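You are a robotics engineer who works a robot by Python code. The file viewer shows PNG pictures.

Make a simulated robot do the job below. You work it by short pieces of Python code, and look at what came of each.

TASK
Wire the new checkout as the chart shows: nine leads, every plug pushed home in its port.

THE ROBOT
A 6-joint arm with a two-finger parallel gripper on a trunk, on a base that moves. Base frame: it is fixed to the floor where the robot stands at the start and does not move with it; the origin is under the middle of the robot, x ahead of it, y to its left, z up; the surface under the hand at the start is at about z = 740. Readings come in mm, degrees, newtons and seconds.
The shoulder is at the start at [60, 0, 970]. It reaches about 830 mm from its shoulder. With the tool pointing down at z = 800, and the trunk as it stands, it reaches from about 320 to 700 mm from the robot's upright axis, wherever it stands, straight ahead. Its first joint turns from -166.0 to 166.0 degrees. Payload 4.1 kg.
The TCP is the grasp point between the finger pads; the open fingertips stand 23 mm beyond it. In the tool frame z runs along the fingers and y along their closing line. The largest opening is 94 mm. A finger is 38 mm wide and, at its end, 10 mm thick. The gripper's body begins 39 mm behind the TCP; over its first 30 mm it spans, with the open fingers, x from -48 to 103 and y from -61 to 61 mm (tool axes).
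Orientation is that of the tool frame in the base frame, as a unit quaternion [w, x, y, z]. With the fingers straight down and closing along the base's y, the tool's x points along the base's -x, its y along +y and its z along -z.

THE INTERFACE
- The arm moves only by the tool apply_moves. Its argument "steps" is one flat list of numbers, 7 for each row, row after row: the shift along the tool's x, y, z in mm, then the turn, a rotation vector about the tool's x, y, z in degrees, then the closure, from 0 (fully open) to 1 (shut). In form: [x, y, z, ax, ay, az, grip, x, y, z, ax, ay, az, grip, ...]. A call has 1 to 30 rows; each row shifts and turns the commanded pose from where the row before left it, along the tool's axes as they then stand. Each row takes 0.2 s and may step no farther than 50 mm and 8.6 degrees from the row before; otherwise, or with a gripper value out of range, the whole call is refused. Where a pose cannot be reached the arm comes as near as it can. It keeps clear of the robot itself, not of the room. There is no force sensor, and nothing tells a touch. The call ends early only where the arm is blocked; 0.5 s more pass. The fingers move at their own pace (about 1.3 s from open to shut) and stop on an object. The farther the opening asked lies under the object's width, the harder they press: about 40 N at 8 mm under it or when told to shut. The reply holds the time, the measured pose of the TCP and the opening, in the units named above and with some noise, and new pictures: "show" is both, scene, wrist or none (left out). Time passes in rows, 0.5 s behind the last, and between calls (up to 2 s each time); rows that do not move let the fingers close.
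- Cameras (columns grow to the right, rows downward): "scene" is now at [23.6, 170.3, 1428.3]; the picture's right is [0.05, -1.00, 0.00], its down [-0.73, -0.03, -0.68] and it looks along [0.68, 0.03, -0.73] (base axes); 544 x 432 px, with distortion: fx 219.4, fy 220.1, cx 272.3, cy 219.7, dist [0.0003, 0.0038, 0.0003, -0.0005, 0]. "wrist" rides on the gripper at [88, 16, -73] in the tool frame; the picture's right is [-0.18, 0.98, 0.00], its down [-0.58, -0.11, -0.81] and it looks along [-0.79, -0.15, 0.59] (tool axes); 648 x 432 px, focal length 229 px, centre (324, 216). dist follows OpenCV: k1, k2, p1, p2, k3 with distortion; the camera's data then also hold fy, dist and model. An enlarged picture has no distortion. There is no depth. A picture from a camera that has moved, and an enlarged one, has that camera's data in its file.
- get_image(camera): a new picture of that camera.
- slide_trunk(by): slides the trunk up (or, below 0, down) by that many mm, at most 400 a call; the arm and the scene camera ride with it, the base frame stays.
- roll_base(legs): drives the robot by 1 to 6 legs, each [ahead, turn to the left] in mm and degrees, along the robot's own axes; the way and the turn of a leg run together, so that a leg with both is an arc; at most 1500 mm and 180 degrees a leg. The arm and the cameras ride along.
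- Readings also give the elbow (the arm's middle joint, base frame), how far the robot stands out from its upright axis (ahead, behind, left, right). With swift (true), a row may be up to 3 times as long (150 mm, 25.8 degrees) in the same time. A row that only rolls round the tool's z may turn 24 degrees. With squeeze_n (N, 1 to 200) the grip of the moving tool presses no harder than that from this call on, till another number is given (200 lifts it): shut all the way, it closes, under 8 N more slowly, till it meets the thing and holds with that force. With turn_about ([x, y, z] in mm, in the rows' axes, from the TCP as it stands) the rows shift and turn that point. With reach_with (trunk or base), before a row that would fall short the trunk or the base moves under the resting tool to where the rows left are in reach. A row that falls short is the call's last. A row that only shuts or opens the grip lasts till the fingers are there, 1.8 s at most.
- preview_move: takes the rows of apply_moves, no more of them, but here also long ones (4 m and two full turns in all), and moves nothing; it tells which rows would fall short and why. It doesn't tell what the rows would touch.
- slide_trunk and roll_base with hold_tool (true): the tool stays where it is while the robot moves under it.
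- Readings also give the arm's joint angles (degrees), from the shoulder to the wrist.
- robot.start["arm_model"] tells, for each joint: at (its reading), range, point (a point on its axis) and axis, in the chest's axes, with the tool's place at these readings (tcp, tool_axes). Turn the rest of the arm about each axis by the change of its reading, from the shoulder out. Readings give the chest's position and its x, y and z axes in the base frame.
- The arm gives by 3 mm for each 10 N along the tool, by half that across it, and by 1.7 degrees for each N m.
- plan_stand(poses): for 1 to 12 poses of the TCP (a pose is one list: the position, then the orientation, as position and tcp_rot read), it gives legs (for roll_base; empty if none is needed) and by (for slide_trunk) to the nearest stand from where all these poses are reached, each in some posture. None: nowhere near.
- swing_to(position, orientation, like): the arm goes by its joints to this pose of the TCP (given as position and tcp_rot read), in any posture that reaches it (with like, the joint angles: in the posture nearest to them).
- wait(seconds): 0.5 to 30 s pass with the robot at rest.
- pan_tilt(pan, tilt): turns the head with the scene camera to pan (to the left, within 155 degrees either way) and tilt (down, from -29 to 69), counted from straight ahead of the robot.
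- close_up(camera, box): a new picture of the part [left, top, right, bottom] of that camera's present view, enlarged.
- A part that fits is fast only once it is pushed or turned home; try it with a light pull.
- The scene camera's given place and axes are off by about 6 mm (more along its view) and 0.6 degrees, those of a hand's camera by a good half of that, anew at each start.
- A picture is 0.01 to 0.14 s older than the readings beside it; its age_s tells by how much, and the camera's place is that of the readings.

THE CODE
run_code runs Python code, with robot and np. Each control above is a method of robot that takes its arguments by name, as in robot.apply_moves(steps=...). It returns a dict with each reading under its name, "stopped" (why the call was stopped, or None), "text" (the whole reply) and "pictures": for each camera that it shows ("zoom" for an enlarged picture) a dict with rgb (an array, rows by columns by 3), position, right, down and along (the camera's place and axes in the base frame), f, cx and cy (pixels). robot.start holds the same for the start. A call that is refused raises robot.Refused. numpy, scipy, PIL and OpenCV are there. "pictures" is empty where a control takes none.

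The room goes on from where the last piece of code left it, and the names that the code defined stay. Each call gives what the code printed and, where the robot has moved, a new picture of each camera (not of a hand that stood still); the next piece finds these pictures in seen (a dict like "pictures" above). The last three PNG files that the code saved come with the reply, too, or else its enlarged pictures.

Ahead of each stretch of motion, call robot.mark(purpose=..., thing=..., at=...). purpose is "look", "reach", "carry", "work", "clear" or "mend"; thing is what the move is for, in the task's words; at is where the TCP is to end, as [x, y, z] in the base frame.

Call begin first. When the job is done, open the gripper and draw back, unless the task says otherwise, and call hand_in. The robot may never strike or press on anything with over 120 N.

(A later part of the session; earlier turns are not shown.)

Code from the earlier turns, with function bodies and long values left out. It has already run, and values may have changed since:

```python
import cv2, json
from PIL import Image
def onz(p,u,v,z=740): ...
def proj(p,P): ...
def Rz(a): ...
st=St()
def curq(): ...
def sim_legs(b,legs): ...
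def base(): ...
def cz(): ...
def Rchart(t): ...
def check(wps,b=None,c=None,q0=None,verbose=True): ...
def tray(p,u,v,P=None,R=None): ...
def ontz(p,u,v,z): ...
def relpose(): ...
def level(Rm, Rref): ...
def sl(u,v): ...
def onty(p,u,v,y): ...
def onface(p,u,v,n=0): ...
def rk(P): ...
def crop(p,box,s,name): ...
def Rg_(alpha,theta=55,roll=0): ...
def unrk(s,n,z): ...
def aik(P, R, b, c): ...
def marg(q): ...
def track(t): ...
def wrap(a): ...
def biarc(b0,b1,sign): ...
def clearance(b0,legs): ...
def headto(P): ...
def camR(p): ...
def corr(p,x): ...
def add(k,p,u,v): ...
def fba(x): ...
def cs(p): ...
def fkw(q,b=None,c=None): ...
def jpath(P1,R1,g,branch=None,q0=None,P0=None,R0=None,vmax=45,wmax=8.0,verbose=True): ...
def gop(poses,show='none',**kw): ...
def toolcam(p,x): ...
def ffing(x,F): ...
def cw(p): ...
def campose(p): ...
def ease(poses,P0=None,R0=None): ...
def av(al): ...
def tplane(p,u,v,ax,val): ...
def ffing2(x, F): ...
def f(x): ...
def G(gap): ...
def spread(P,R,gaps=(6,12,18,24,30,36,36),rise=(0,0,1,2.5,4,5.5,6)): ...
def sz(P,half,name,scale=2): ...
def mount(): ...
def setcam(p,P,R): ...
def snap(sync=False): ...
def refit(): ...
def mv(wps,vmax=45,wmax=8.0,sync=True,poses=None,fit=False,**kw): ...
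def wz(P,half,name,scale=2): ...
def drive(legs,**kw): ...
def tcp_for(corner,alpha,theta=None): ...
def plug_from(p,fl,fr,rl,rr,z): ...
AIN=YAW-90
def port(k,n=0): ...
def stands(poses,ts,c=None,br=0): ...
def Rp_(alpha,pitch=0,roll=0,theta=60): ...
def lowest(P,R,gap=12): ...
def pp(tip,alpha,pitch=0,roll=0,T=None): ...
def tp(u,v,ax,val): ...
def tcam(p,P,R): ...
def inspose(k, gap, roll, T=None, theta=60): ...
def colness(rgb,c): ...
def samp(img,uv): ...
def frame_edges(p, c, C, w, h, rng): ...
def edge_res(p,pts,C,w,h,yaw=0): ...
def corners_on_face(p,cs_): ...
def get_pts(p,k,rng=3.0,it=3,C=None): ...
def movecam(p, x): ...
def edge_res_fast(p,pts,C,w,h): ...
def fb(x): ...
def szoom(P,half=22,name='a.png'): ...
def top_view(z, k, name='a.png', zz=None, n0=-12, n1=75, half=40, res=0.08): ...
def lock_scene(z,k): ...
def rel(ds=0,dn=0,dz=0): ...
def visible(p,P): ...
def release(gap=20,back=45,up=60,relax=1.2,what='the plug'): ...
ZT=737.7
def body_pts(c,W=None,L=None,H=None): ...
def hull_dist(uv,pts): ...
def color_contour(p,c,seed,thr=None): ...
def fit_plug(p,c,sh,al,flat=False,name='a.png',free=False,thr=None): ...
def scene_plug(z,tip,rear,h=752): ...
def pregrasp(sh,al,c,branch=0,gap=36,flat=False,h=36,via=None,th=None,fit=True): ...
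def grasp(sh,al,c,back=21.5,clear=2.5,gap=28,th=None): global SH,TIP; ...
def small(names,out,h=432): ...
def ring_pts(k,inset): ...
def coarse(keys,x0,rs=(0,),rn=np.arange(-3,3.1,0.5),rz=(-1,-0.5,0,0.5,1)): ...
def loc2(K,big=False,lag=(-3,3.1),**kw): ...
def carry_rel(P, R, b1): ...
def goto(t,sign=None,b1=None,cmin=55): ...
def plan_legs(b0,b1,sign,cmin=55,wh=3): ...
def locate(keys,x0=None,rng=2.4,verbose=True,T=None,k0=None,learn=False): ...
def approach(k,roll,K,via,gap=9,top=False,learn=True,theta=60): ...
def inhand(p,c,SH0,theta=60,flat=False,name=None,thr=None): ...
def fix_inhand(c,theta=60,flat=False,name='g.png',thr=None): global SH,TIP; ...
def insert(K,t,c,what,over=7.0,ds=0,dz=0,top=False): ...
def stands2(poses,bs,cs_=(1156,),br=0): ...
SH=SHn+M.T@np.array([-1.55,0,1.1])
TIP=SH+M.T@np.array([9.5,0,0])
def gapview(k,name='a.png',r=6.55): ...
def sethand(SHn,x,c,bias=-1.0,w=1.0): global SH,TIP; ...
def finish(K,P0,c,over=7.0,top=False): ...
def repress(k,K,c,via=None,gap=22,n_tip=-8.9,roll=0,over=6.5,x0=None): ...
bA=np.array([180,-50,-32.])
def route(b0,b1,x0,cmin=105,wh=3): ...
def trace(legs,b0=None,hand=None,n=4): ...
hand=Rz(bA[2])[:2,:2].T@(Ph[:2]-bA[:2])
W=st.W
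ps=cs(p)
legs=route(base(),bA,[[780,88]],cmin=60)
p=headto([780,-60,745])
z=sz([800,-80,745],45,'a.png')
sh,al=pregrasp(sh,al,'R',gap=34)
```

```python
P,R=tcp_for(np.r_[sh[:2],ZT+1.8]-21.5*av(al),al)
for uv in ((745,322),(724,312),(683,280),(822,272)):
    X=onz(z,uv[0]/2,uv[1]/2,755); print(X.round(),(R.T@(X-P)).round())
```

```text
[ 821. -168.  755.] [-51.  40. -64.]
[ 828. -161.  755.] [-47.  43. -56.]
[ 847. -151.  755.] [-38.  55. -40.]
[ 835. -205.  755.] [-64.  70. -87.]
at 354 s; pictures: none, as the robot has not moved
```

```python
grasp(sh,al,'R',back=21.5,clear=1.6)
SHn=SH.copy()
x=inhand(wz(st.P+st.R@SHn,54,'g.png',1),'R',SHn,name='g.png')
sethand(SHn,x,'R')
P0=st.P.copy(); R0=st.R.copy()
robot.mark(purpose='carry', thing='red lead to FONTE DC1', at=list(inspose('F_DC1',9,0)[0]))
wl=[(P0+[0,0,60],R0,1.0,25),(np.r_[785,-95,1130],R0,1.0,36)]
w,e,j=check(wl); assert w>2 and e<1
mv(wl)
z=sz([770,-130,800],70,'a.png')
```

```text
t 355.0 P [822.75 -77.8  767.25] err [1.64 0.06 0.66] [-0.23 -0.01  0.02] gap 27.7 J [-11.4  90.6  55.4  81.3  58.6  39.7]
t 355.7 P [822.75 -77.8  767.25] err [1.74 0.13 0.75] [-0.25 -0.01  0.  ] gap 11.2 J [-11.4  90.5  55.5  81.3  58.5  39.7]
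TIP [ 0.79 -0.   47.37]
in hand: ahead -0.14 up 1.82 yaw 0.13 n 239
TIP [ 1.61 -0.   47.16]
margin 31 err 0.0 maxjump 6 minJ5 59 [-8.2  35.03 91.68 69.49 65.94 60.13]
t 358.8 P [ 785.  -95. 1130.] err [ 0.88  0.25 -0.03] [-0.24  0.02  0.  ] gap 11.2 J [-8.5 34.6 92.1 69.4 65.5 60.2]
at 359 s; pictures: scene, wrist, g.png, a.png
```

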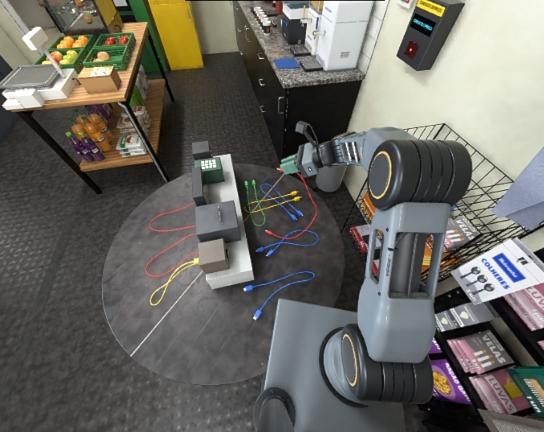

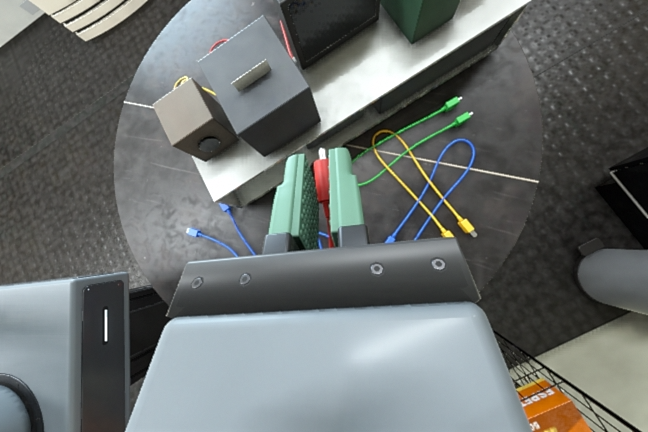

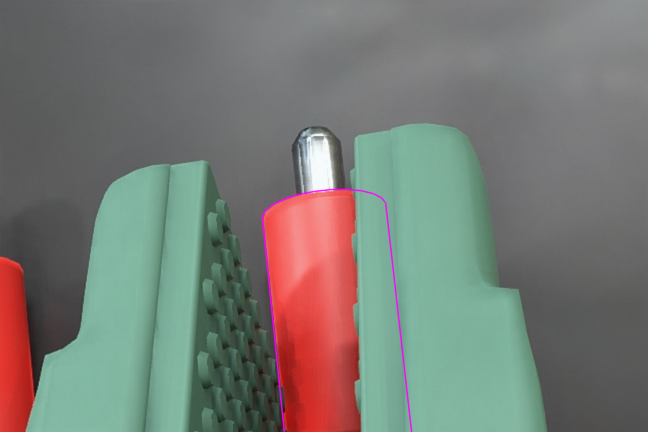

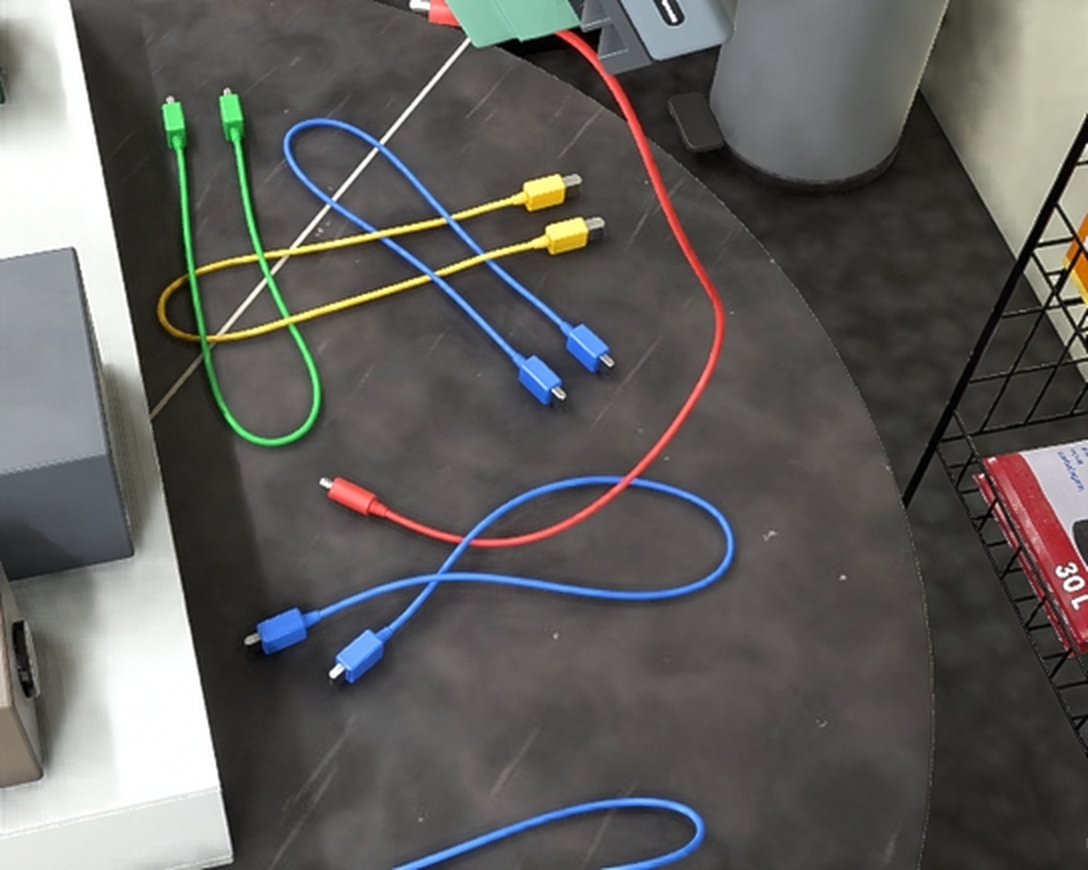

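```python
zs=szoom(st.P+st.R@SH)
M=st.R@Rg_(0,60).T  # plug frame: ahead, left, up
im=cv2.resize(zs['rgb'],None,fx=2,fy=2,interpolation=cv2.INTER_CUBIC)
def mark(X,col):
    u,v=proj(zs,X)*2; cv2.circle(im,(int(u),int(v)),3,col,-1)
mark(st.P+st.R@TIP,(255,0,255)); mark(st.P+st.R@SH+6.55*M[:,2],(255,0,255)); mark(st.P+st.R@SH-6.55*M[:,2],(255,0,255))
for xx in (-19,19):
    for yy in (5.6,15.6,-5.6,-15.6): mark(st.P+st.R@np.array([xx,yy,23]),(0,0,255))
Image.fromarray(im).save('a.png')
bF=track(57); print(bF)
legsB=route(base(),bF,[[-800,-92],[-900,-69],[-400,-8]],cmin=78)
hand=np.array([400,300.]); trace(legsB,hand=hand,n=3)
pl=[inspose('F_DC1',-15,0),inspose('I_DC',-15,0)]+[tcp_for(unrk(350,150,ZT+2),a) for a in (AIN-40,AIN,AIN+40)]+[pp(unrk(350,40,1255),AIN),pp(unrk(380,255,1070),AIN)]
stands(pl,[50,53,56,59,62])
```

```text
[1226.66  835.02  162.  ]
legs [[-862, -99.7], [-915, -70.5], [-420, -1.0]] end [1226.98  835.24 -198.  ] clear (78, 66)
[-20. 151. -60.] corners x -380.0 340.0 y -205.0 506.0 hand (array([440., -46.]), array([-150., -322.]))
[-85. 426. -93.] corners x -367.0 197.0 y 155.0 697.0 hand (array([192.,  10.]), array([-401., -282.]))
[  11.  693. -126.] corners x -356.0 379.0 y 328.0 1058.0 hand (array([ 14., 193.]), array([-589., -110.]))
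[ 237.  894. -150.] corners x -119.0 593.0 y 534.0 1254.0 hand (array([ 41., 435.]), array([-577.,  133.]))
[ 525.  989. -174.] corners x 240.0 810.0 y 694.0 1285.0 hand (array([161., 646.]), array([-469.,  352.]))
[ 826.  962. -197.] corners x 503.0 1150.0 y 630.0 1293.0 hand (array([356., 792.]), array([-284.,  509.]))
[ 960.  920. -197.] corners x 636.0 1284.0 y 588.0 1252.0 hand (array([489., 753.]), array([-149.,  478.]))
[1094.  878. -198.] corners x 768.0 1419.0 y 545.0 1211.0 hand (array([622., 714.]), array([-14., 447.]))
[1227.  835. -198.] corners x 901.0 1553.0 y 501.0 1169.0 hand (array([754., 674.]), array([120., 415.]))
50 [1316.  806.  162.] ['33', '23', '-2', '30', '32', '29', '4'] [-69.  79.  72. 127.  39.  27.]
53 [1278.  818.  162.] ['29', '31', '3', '23', '34', '24', '0'] [-74.  78.  76. 135.  39.  21.]
56 [1239.  831.  162.] ['21', '29', '10', '16', '36', '20', '-4'] [-78.  77.  78. 142.  39.  17.]
59 [1201.  843.  162.] ['14', '28', '5', '9', '34', '15', '-7'] [-83.  76.  80. 150.  39.  14.]
62 [1163.  856.  162.] ['7', '27', '0', '2', '29', '10', '-9'] [-88.  76.  81. 156.  38.  10.]
at 359 s; pictures: a.png
```

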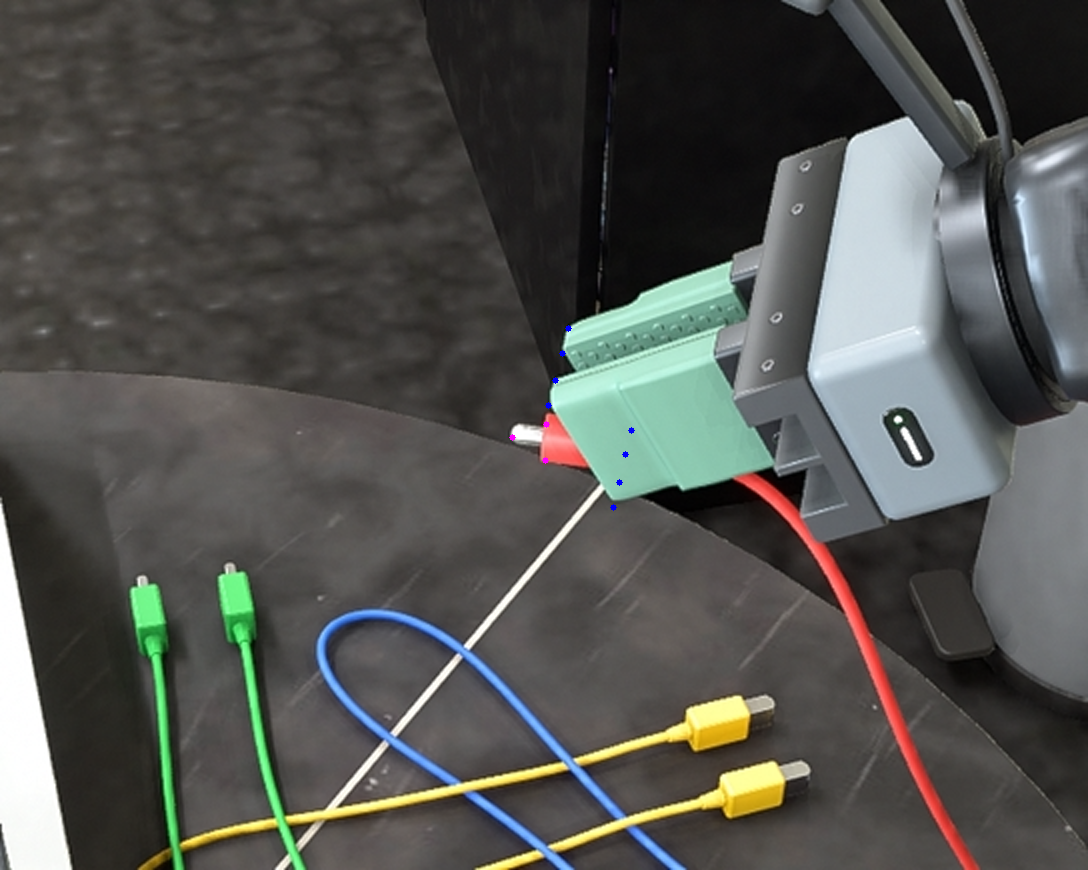

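```python
b=base(); hand=np.array([430,270.]); Pc=np.r_[Rz(b[2])[:2,:2]@hand+b[:2],1450]; print(Pc)
wl=[(np.r_[770,-80,1340],R0,1.0,28),(Pc,R0,1.0,26)]
w,e,j=check(wl); assert w>2 and e<1
mv(wl)
z=sz([700,-60,900],75,'a.png')
```

```text
[ 691.65    3.02 1450.  ]
margin 37 err 0.0 maxjump 4 minJ5 67 [-17.61   3.49  80.18  57.31  77.47 104.99]
t 363.0 P [ 691.65    3.02 1450.  ] err [ 1.54  0.86 -1.05] [-0.27 -0.04  0.01] gap 11.2 J [-18.    3.5  80.1  56.9  77.2 105.3]
at 363 s; pictures: scene, wrist, a.png
```

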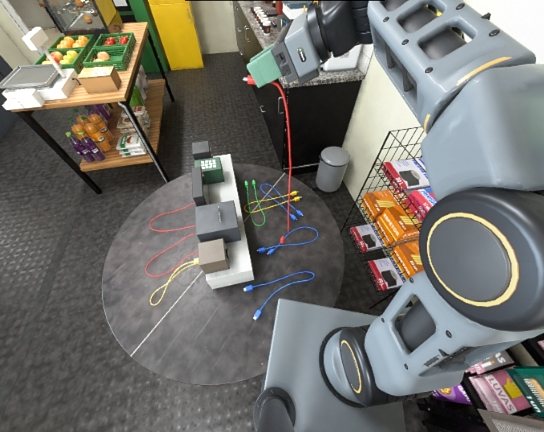

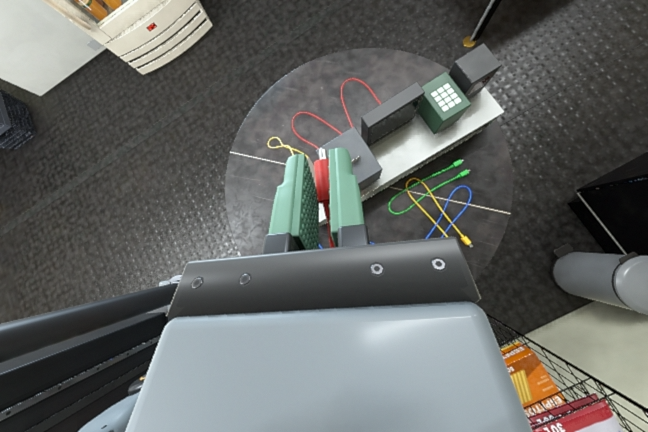

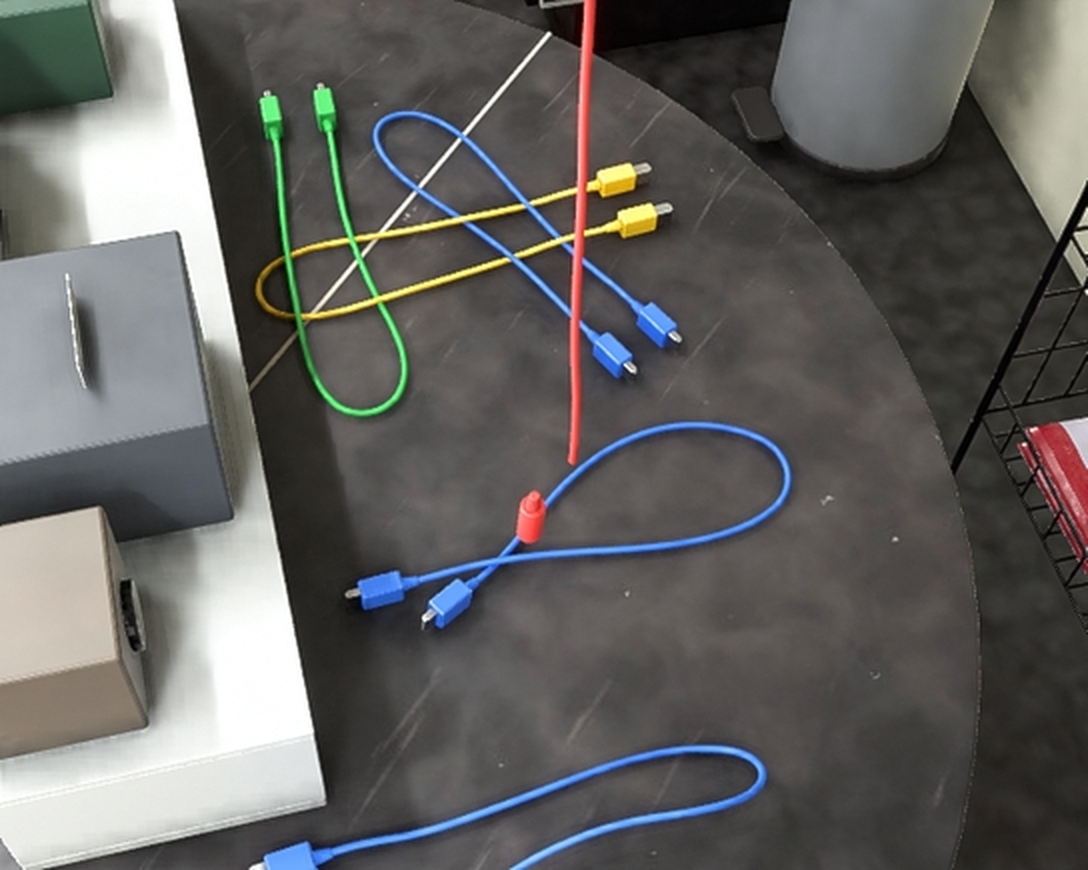

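```python
bF=track(52)
legsB=route(base(),bF,[[-800,-92],[-900,-69],[-450,-8]],cmin=78)
r=drive(legsB[:2]); print(sim_legs(np.array([186.1,-44.1,-26.8]),legsB[:2]))
legs=plan_legs(base(),bF,-1,wh=1.5)
r=drive(legs)
p=headto(unrk(300,120,850))
stands2(pl,[base()])
print(rk(st.P),curq())
```

```text
legs [[-866, -100.2], [-927, -70.8], [-471, -0.2]] end [1290.55  813.95 -198.  ] clear (77, 66)
t 374.6 base [819.3, 1000.1, 166.9] pos [340.8, 831.4, 1448.9] None ['cut short: leg 1, 2']
refit n=1 [-0.04  0.38  0.4  -0.07  0.1   0.02]
[ 842.35  958.71 -197.8 ]
legs [[-508, -15.6]] end [1292.41  819.44  151.3 ] target [1290.57  814.26  162.  ] clear (115, 156)
t 377.8 base [1281.0, 811.9, 149.2] pos [773.7, 797.8, 1449.8] None []
refit n=1 [ 0.39  0.03 -0.1  -0.1   0.12 -0.03]
1156 [1281.  812.  149.] ['16', '29', '3', '23', '30', '17', '1'] [-86.  79.  73. 133.  38.  24.]
[ 133.17  540.05 1449.7 ] [-18.    3.5  80.1  56.9  77.2 105.3]
at 380 s; pictures: scene, wrist
```

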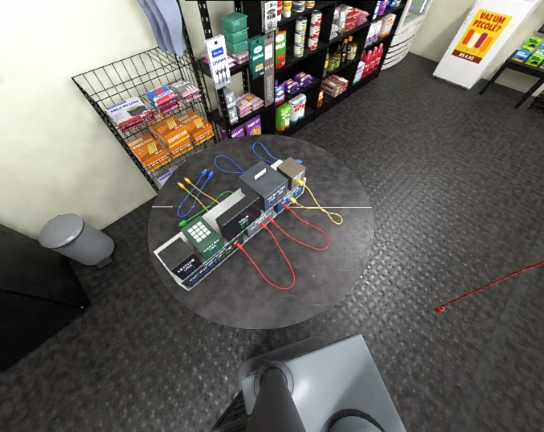

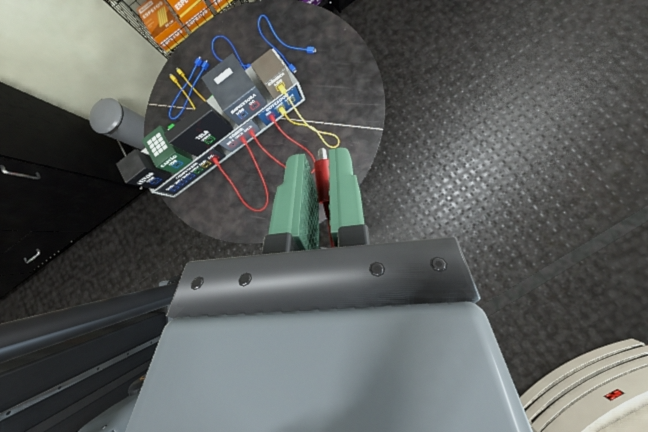

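```python
Pa,Ra=pp(unrk(352,45,1400),AIN); Pb,Rb_=pp(unrk(352,40,1240),AIN)
d=np.linalg.norm(Pa-st.P); print(d)
wl=[(Pa,Ra,1.0,d/14.01),(Pb,Rb_,1.0,25)]
w,e,j=check(wl)
assert w>2 and e<1
mv(wl)
z=sz(unrk(350,150,800),60,'a.png')
```

```text
504.2018855213004
margin 40 err 0.0 maxjump 7 minJ5 29 [-85.68  15.54  97.08  68.61  29.23  97.02]
t 387.5 P [ 964.94  327.09 1262.19] err [-0.52 -0.46 -0.12] [-0.09 -0.02 -0.07] gap 11.2 J [-85.6  15.8  96.7  68.4  29.1  97.4]
at 388 s; pictures: scene, wrist, a.png
```

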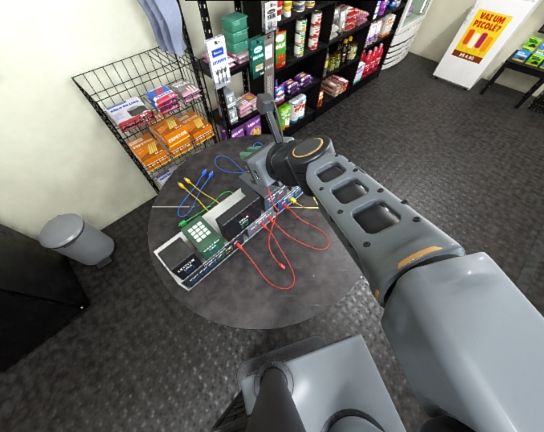

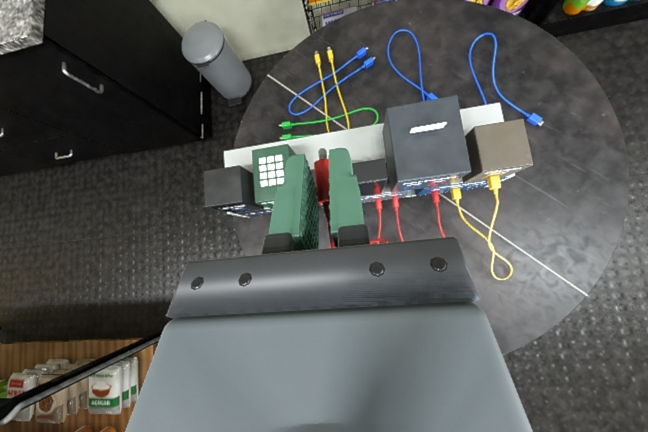

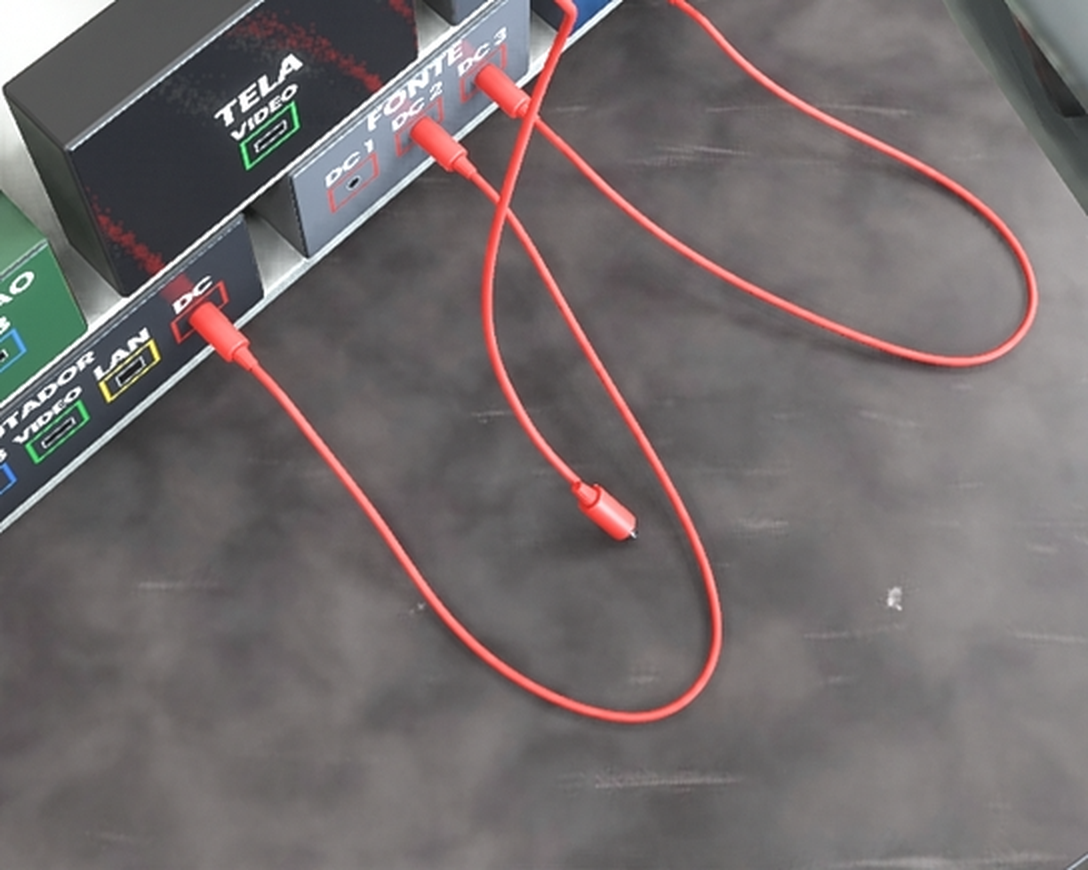

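```python
print(rk(onz(z,634/2,537/2,ZT+2)))
wl=[(*pp(unrk(378,-15,1252),AIN),1.0,14)]
w,e,j=check(wl); assert w>2 and e<1
mv(wl)
z=sz(unrk(350,150,800),60,'a.png')
```

```text
[338.75 195.29 739.7 ]
margin 52 err 0.0 maxjump 3 minJ5 26 [-91.79  21.45  86.68  58.15  26.1  111.22]
t 390.0 P [ 987.58  270.63 1274.19] err [ 1.9   0.69 -0.46] [-0.07 -0.06 -0.11] gap 11.2 J [-91.8  21.4  86.8  58.2  25.9 111.3]
at 390 s; pictures: scene, wrist, a.png
```

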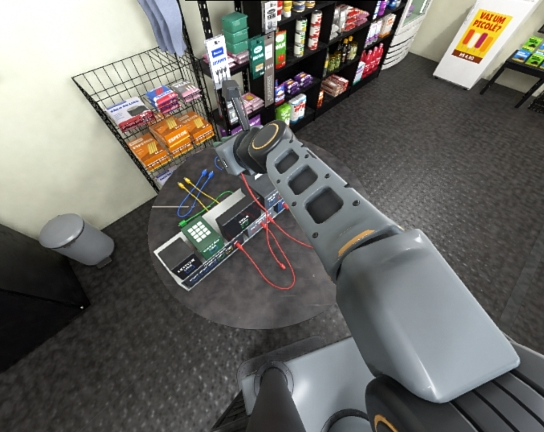

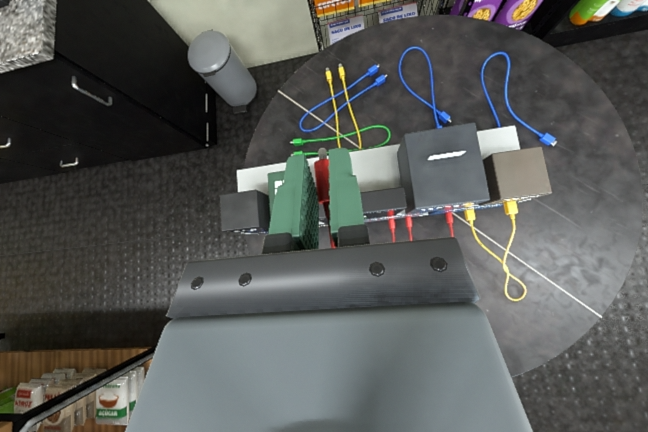

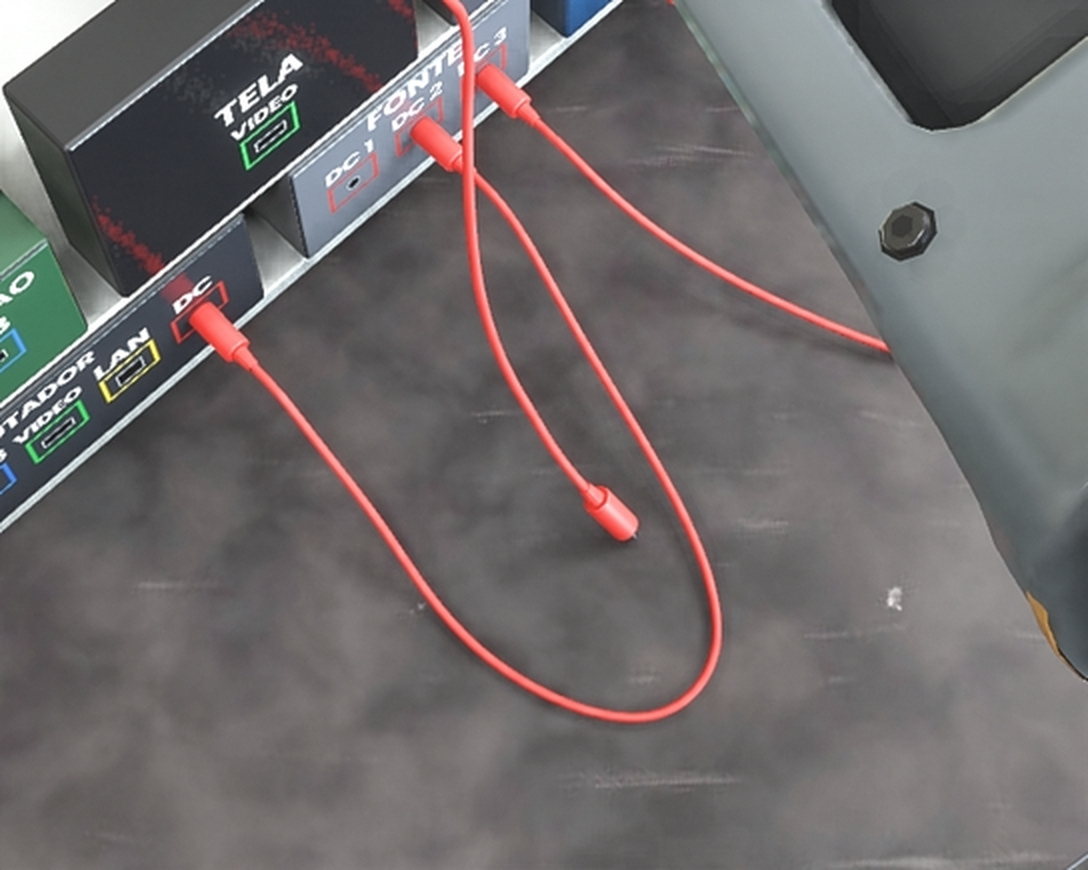

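```python
wl=[(*pp(unrk(375,5,1280),AIN),1.0,7)]
mv(wl)
z=sz(unrk(350,150,800),60,'a.png')
```

```text
t 391.3 P [ 985.79  290.77 1302.19] err [0.65 0.45 0.73] [-0.1   0.07 -0.1 ] gap 11.2 J [-90.3  17.3  87.5  53.9  28.9 115.7]
at 391 s; pictures: scene, wrist, a.png
```

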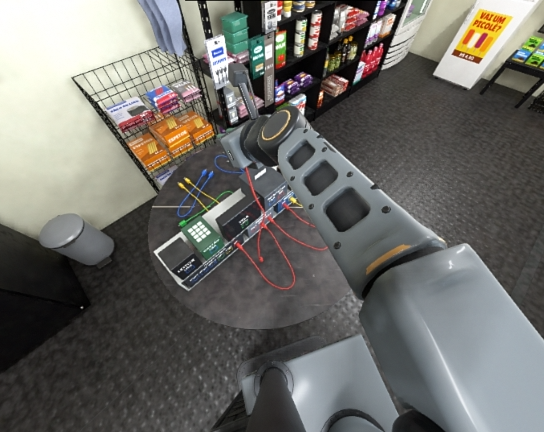

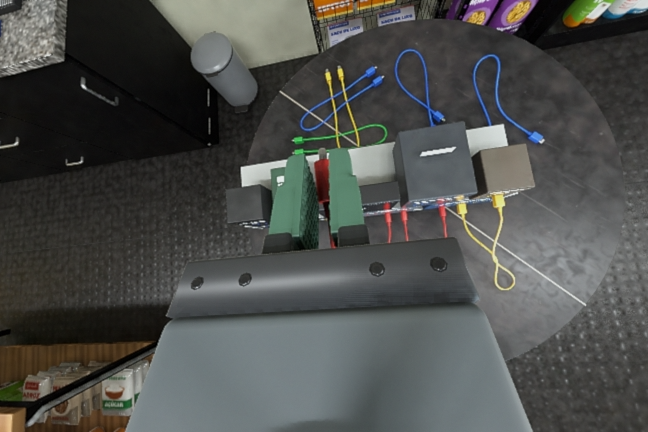

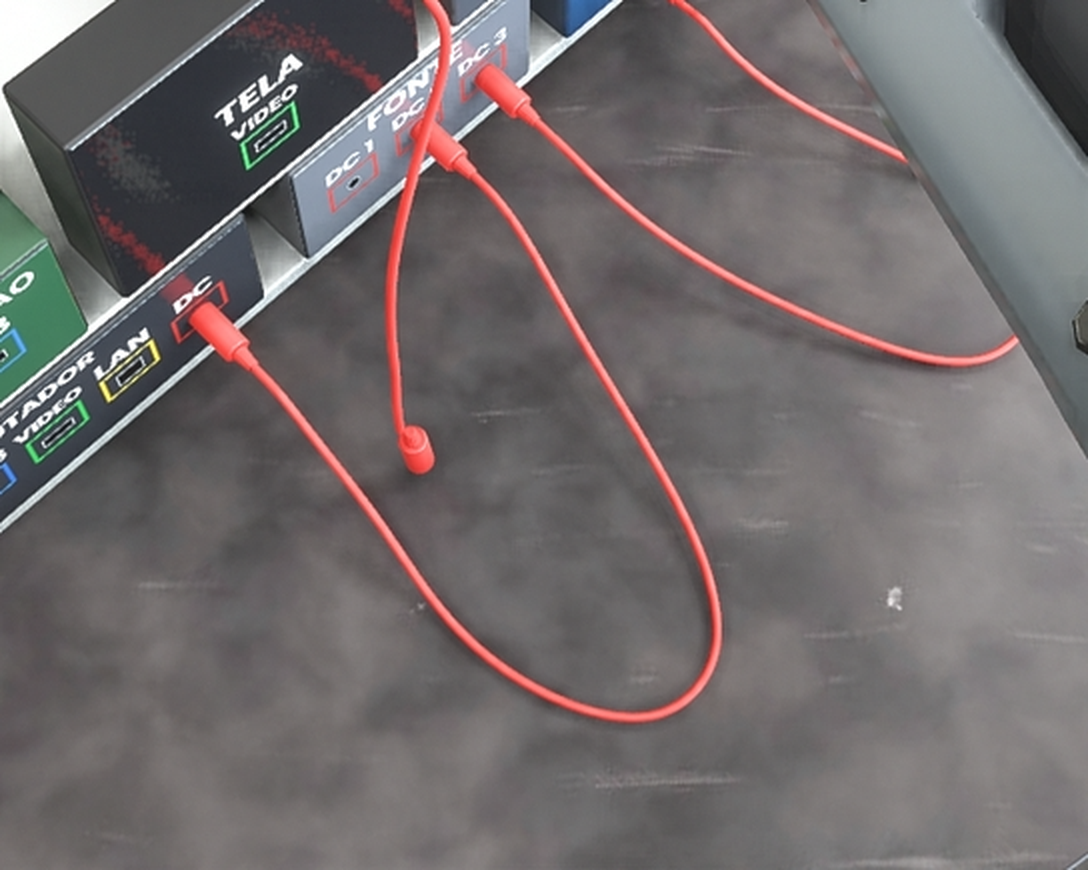

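```python
wl=[(*pp(unrk(370,30,1272),AIN),1.0,4),(*pp(unrk(370,32,1252),AIN),1.0,2)]
mv(wl)
z=sz(unrk(350,150,800),60,'a.png')
```

```text
t 396.4 P [ 982.43  318.02 1274.19] err [ 0.67 -1.18  0.34] [-0.1  -0.04 -0.12] gap 11.2 J [-88.2  14.7  96.   64.6  27.7 102.8]
at 396 s; pictures: scene, wrist, a.png
```

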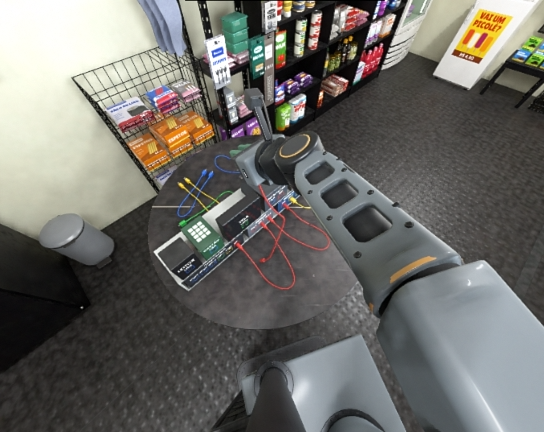

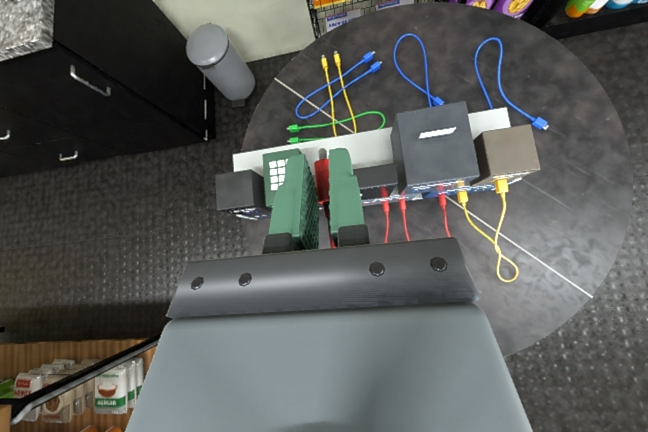

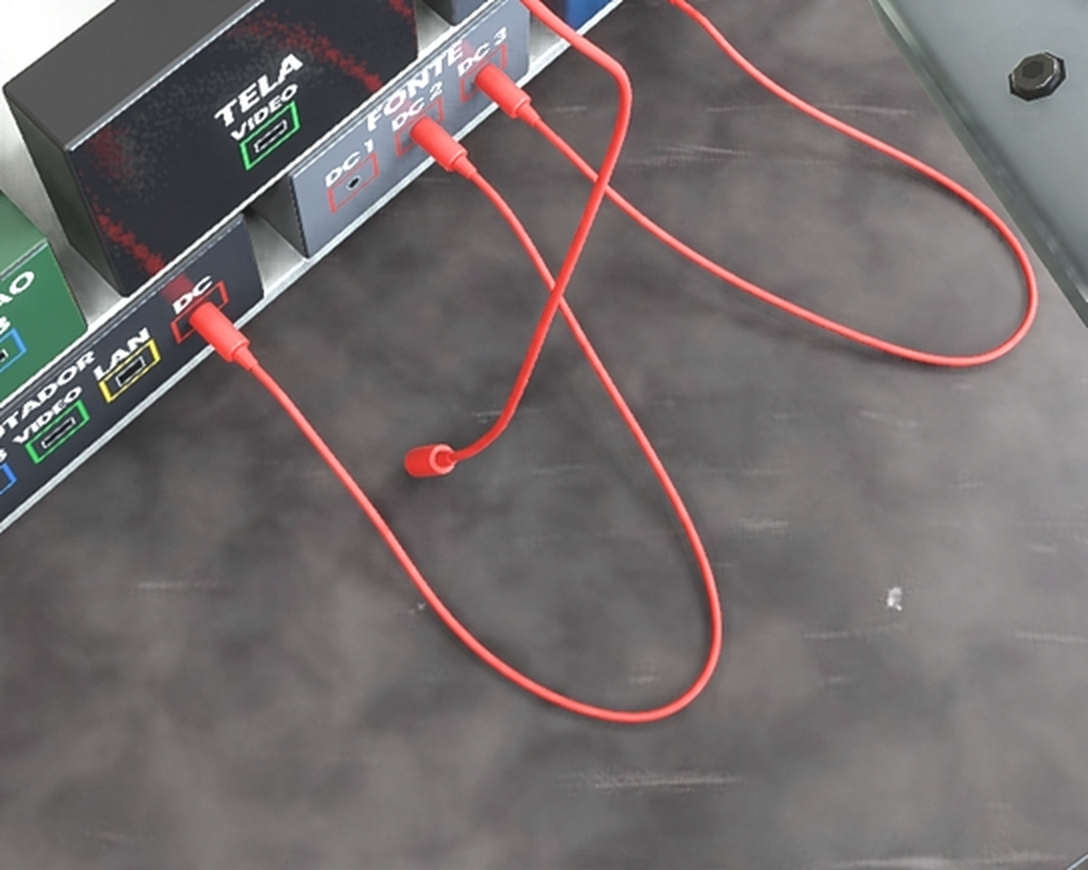

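```python
robot.mark(purpose='carry', thing='red plug to IMPRESSORA DC', at=list(inspose('I_DC',9,0)[0]))
via=[(*pp(unrk(372,205,1218),AIN),1.0,30),(*pp(unrk(350,232,1080),AIN),1.0,32),(*pp(unrk(265,185,975),AIN),1.0,32),(*pp(unrk(180,85,912),AIN),1.0,32)]
st.x=np.array([0,1.5,0,0,0,-0.2])
K=['I_DC','I_USB','CAM','F_DC3','R_DC','F_DC2','F_DC1']
t=approach('I_DC',0,K,via)
z=sz(unrk(330,150,790),60,'b.png')
```

```text
margin 9 err 0.0 maxjump 9 minJ5 28 [-71.69  76.41  56.22  93.88  38.37  57.96]
t 402.0 P [778.37 307.28 903.94] err [ 0.73 -0.72  0.99] [-0.02 -0.07 -0.06] gap 11.2 J [-71.7  76.4  55.8  93.3  38.4  58.8]
frames [('I_DC', 84, [0.2, -0.2]), ('I_USB', 84, [-0.1, -0.1]), ('CAM', 64, [0.1, -0.3]), ('F_DC3', 48, [0.1, 0.2]), ('R_DC', 44, [-0.0, 0.2]), ('F_DC2', 72, [-0.3, 0.1]), ('F_DC1', 84, [-0.2, -0.0])] rms 0.25 x [ 1.37  1.25  2.09 -0.39 -0.29  0.15] TIP [2.02 9.35 2.78]
at 402 s; pictures: scene, wrist, a.png, b.png
```

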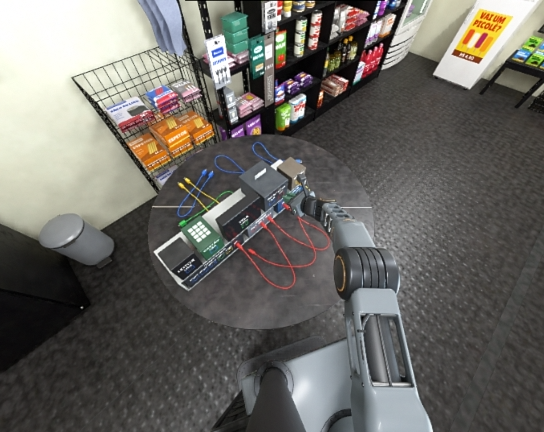

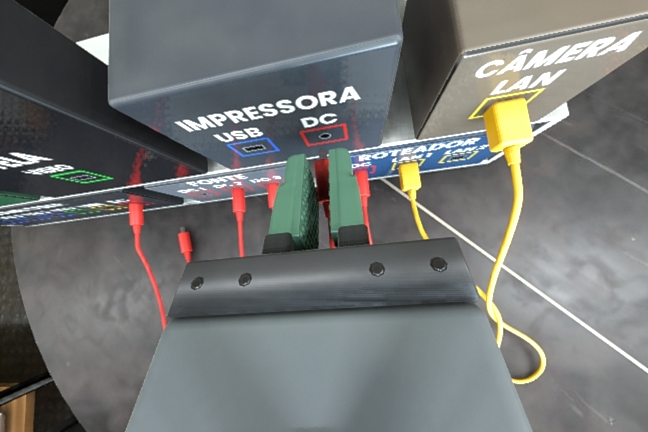

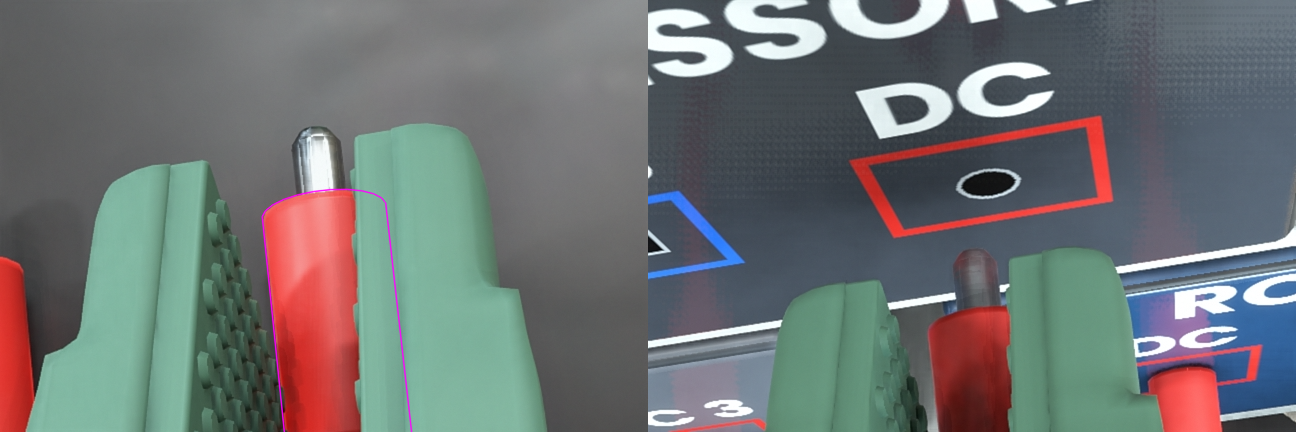

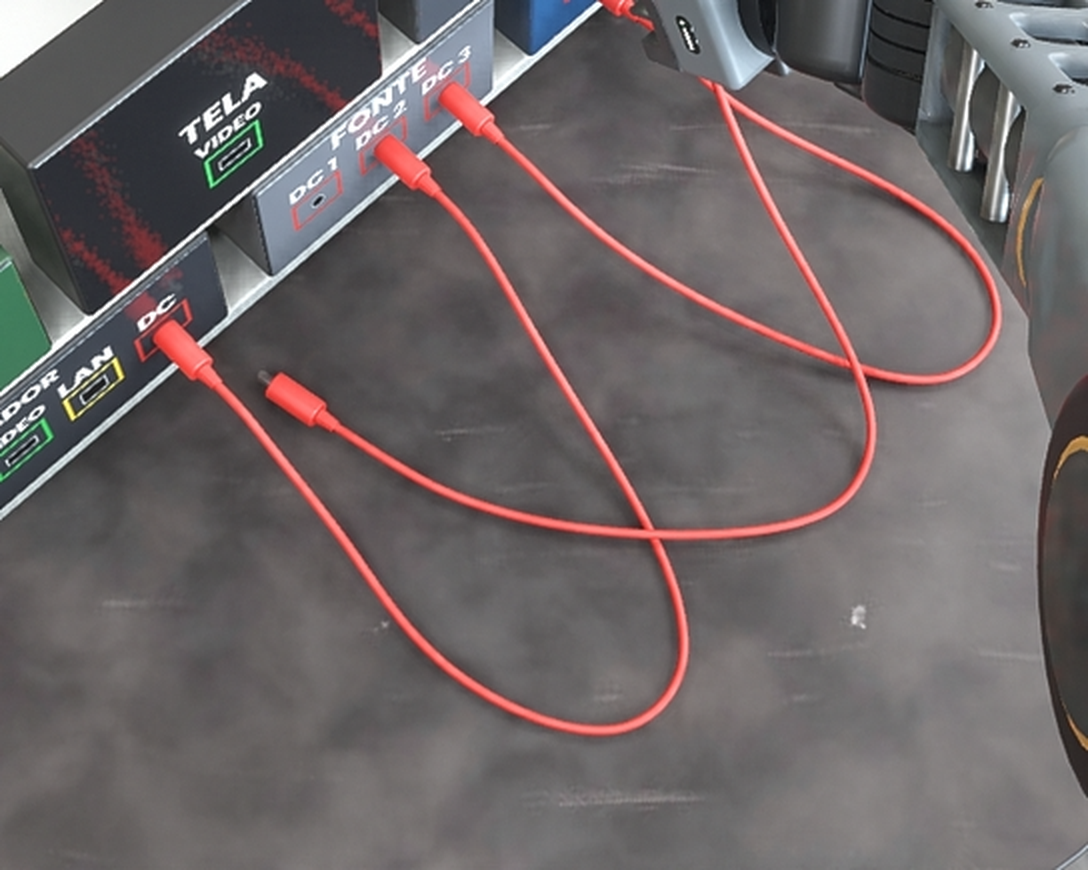

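```python
shF,alF=scene_plug(z,(260,372),(318,412),745); print(rk(shF),alF-AIN)
ok=insert(['I_DC','I_USB','CAM','F_DC2','F_DC1'],t,'R','red plug in IMPRESSORA DC'); print(ok)
```

```text
scene plug [996.65 279.4  745.  ] -83.6 len 34.1
[386.52  35.95 745.  ] 9.808620721641049
t 403.3 P [775.46 292.58 901.17] err [1.41 2.79 1.24] [ 0.07 -0.1  -0.11] gap 11.2 J [-72.4  79.2  50.7  90.7  37.6  62.6]
frames [('I_USB', 84), ('CAM', 63), ('F_DC2', 71), ('F_DC1', 84)] rms 0.18 x [ 1.94  4.41  1.36 -0.44 -0.17 -0.05] TIP [ 0.05 -2.52 -0.71]
t 404.4 P [774.84 282.2  901.17] err [0.48 5.68 0.56] [ 0.35 -0.22  0.15] gap 11.2 J [-72.9  80.8  47.2  87.8  37.3  66.4]
frames [('I_USB', 84), ('CAM', 64), ('F_DC2', 72), ('F_DC1', 84)] rms 0.21 x [ 1.43  7.52  1.51 -0.11 -0.28  0.15] TIP [ 0.03 -8.96 -0.87]
t 405.2 P [775.33 290.43 901.17] err [ 0.64 -2.18  0.13] [-0.21  0.04 -0.06] gap 11.2 J [-72.7  80.1  48.8  90.2  37.3  63.7]
frames [('I_USB', 84), ('CAM', 65), ('F_DC2', 71), ('F_DC1', 84)] rms 0.19 x [ 2.23  0.85  1.   -0.71 -0.02 -0.06] TIP [-0.03 -8.9  -0.83]
depth pressed -8.96, pulled -8.90
True
at 405 s; pictures: scene, wrist, a.png
```

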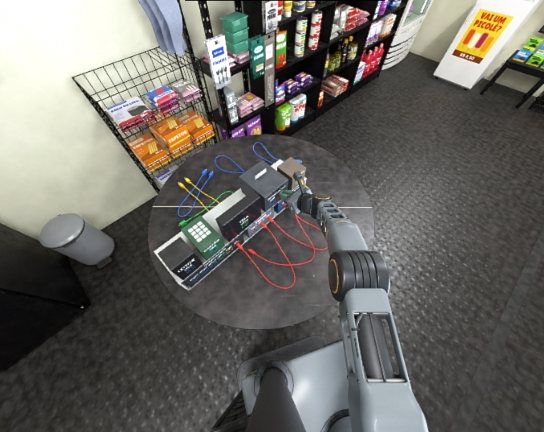

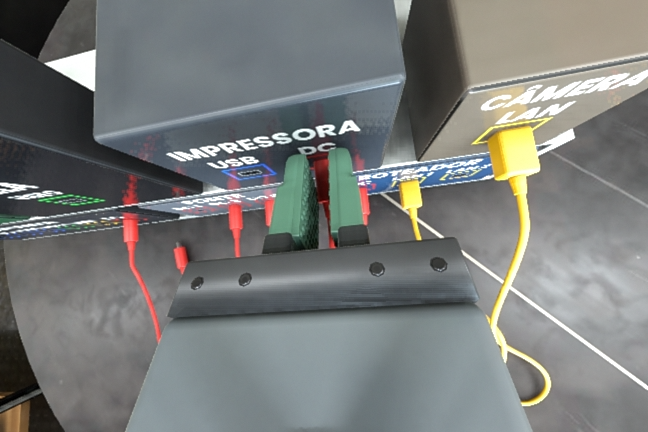

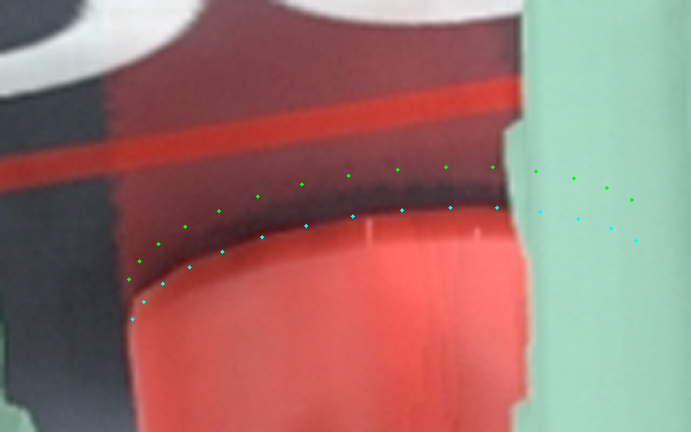

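```python
release(gap=22,back=35,up=20,relax=1.6,what='red plug in IMPRESSORA DC')
sh,al=shF.copy(),alF
robot.mark(purpose='reach', thing='other plug of the red lead, for FONTE DC1', at=list(tcp_for(np.r_[sh[:2],ZT+2]-21*av(al),al)[0]))
P,R=tcp_for(np.r_[sh[:2],ZT+40]-36*av(al),al)
wl=[(unrk(300,110,900),R,G(24)),(P+[0,0,35],R,G(24)),(P,R,G(24))]
w,e,j=check(wl); assert w>1 and e<1
mv(wl,vmax=35,fit=True)
w=wz(sh-8*av(al),54,'a.png',1)
sh,al=fit_plug(w,'R',sh,al); print(rk(sh),al-AIN)
```

```text
t 407.7 P [778.1  336.37 948.67] err [ 2.06  0.69 -0.43] [-0.2   0.06 -0.08] gap 21.6 J [-69.4  66.3  68.6  95.1  40.2  54.5]
margin 34 err 0.0 maxjump 8 minJ5 42 [-85.88  74.38  88.33 129.61  47.86  15.32]
t 410.6 P [991.51 325.53 805.65] err [ 1.51 -0.84  0.33] [ 0.13 -0.03  0.13] gap 24.1 J [-85.9  74.2  88.3 129.3  47.6  15.7]
refit n=8 [ 1.11 -0.49  0.27 -0.05 -0.04 -0.03]
plug shoulder [998.74 280.78] alpha -82.8 dW 0.26 dL 0.24 inliers 493
[388.53  37.45 744.25] 10.632652372782204
at 411 s; pictures: scene, wrist, a.png
```

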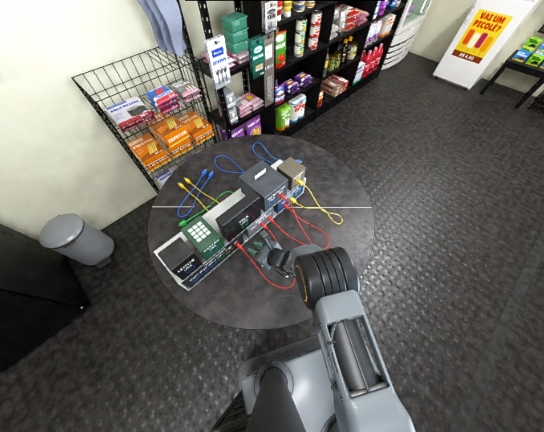

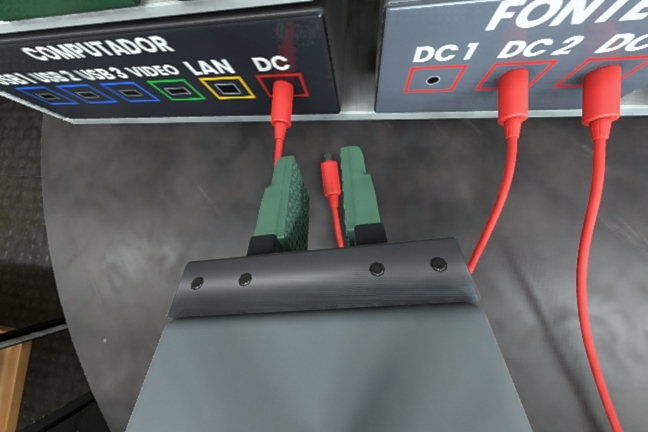

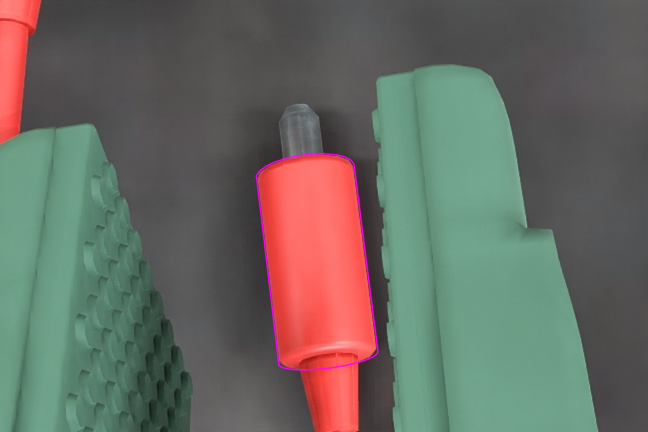

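```python
grasp(sh,al,'R',back=21.3,clear=1.4,gap=21)
SHn=SH.copy()
x=inhand(wz(st.P+st.R@SHn,54,'g.png',1),'R',SHn,name='g.png')
sethand(SHn,x,'R')
assert 10<st.last['finger_gap']<13 and abs(x[0])<3
robot.mark(purpose='carry', thing='red plug to FONTE DC1', at=list(inspose('F_DC1',9,0)[0]))
st.x=np.array([0.3,1.5,1.3,-0.4,-0.2,0.])
P1,R1=inspose('F_DC1',9,0)
via=[(rel(-6,3,22),None,1.0,22)]
K=['F_DC1','F_DC2','C_DC','C_LAN','F_DC3']
t=approach('F_DC1',0,K,via)
```

```text
t 411.7 P [994.78 312.25 767.05] err [-0.34 -1.49  0.7 ] [ 0.17 -0.07 -0.16] gap 21.1 J [-86.9  81.8  79.3 128.8  46.6  17.1]
t 412.5 P [994.78 312.25 767.05] err [-0.08 -1.26  0.66] [ 0.03 -0.1  -0.11] gap 11.5 J [-86.9  81.8  79.3 128.8  46.7  17. ]
TIP [ 0.86  0.   47.1 ]
in hand: ahead -0.82 up 0.95 yaw 0.18 n 195
TIP [ 0.58 -0.   46.73]
margin 29 err 0.2 maxjump 3 minJ5 41 [-84.72  76.68  78.58 134.13  40.58  20.3 ]
t 414.5 P [933.86 297.02 813.29] err [ 1.18 -0.28  0.41] [ 0.1  -0.16  0.09] gap 11.5 J [-84.6  76.5  78.6 133.6  40.4  20.9]
frames [('F_DC1', 84, [0.1, 0.1]), ('F_DC2', 72, [0.0, -0.0]), ('C_DC', 73, [-0.0, -0.0]), ('C_LAN', 84, [-0.1, -0.0]), ('F_DC3', 72, [-0.0, -0.0])] rms 0.12 x [ 0.35  1.18  2.84 -0.32 -0.3   0.09] TIP [1.11 9.43 3.18]
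at 415 s; pictures: scene, wrist, a.png
```

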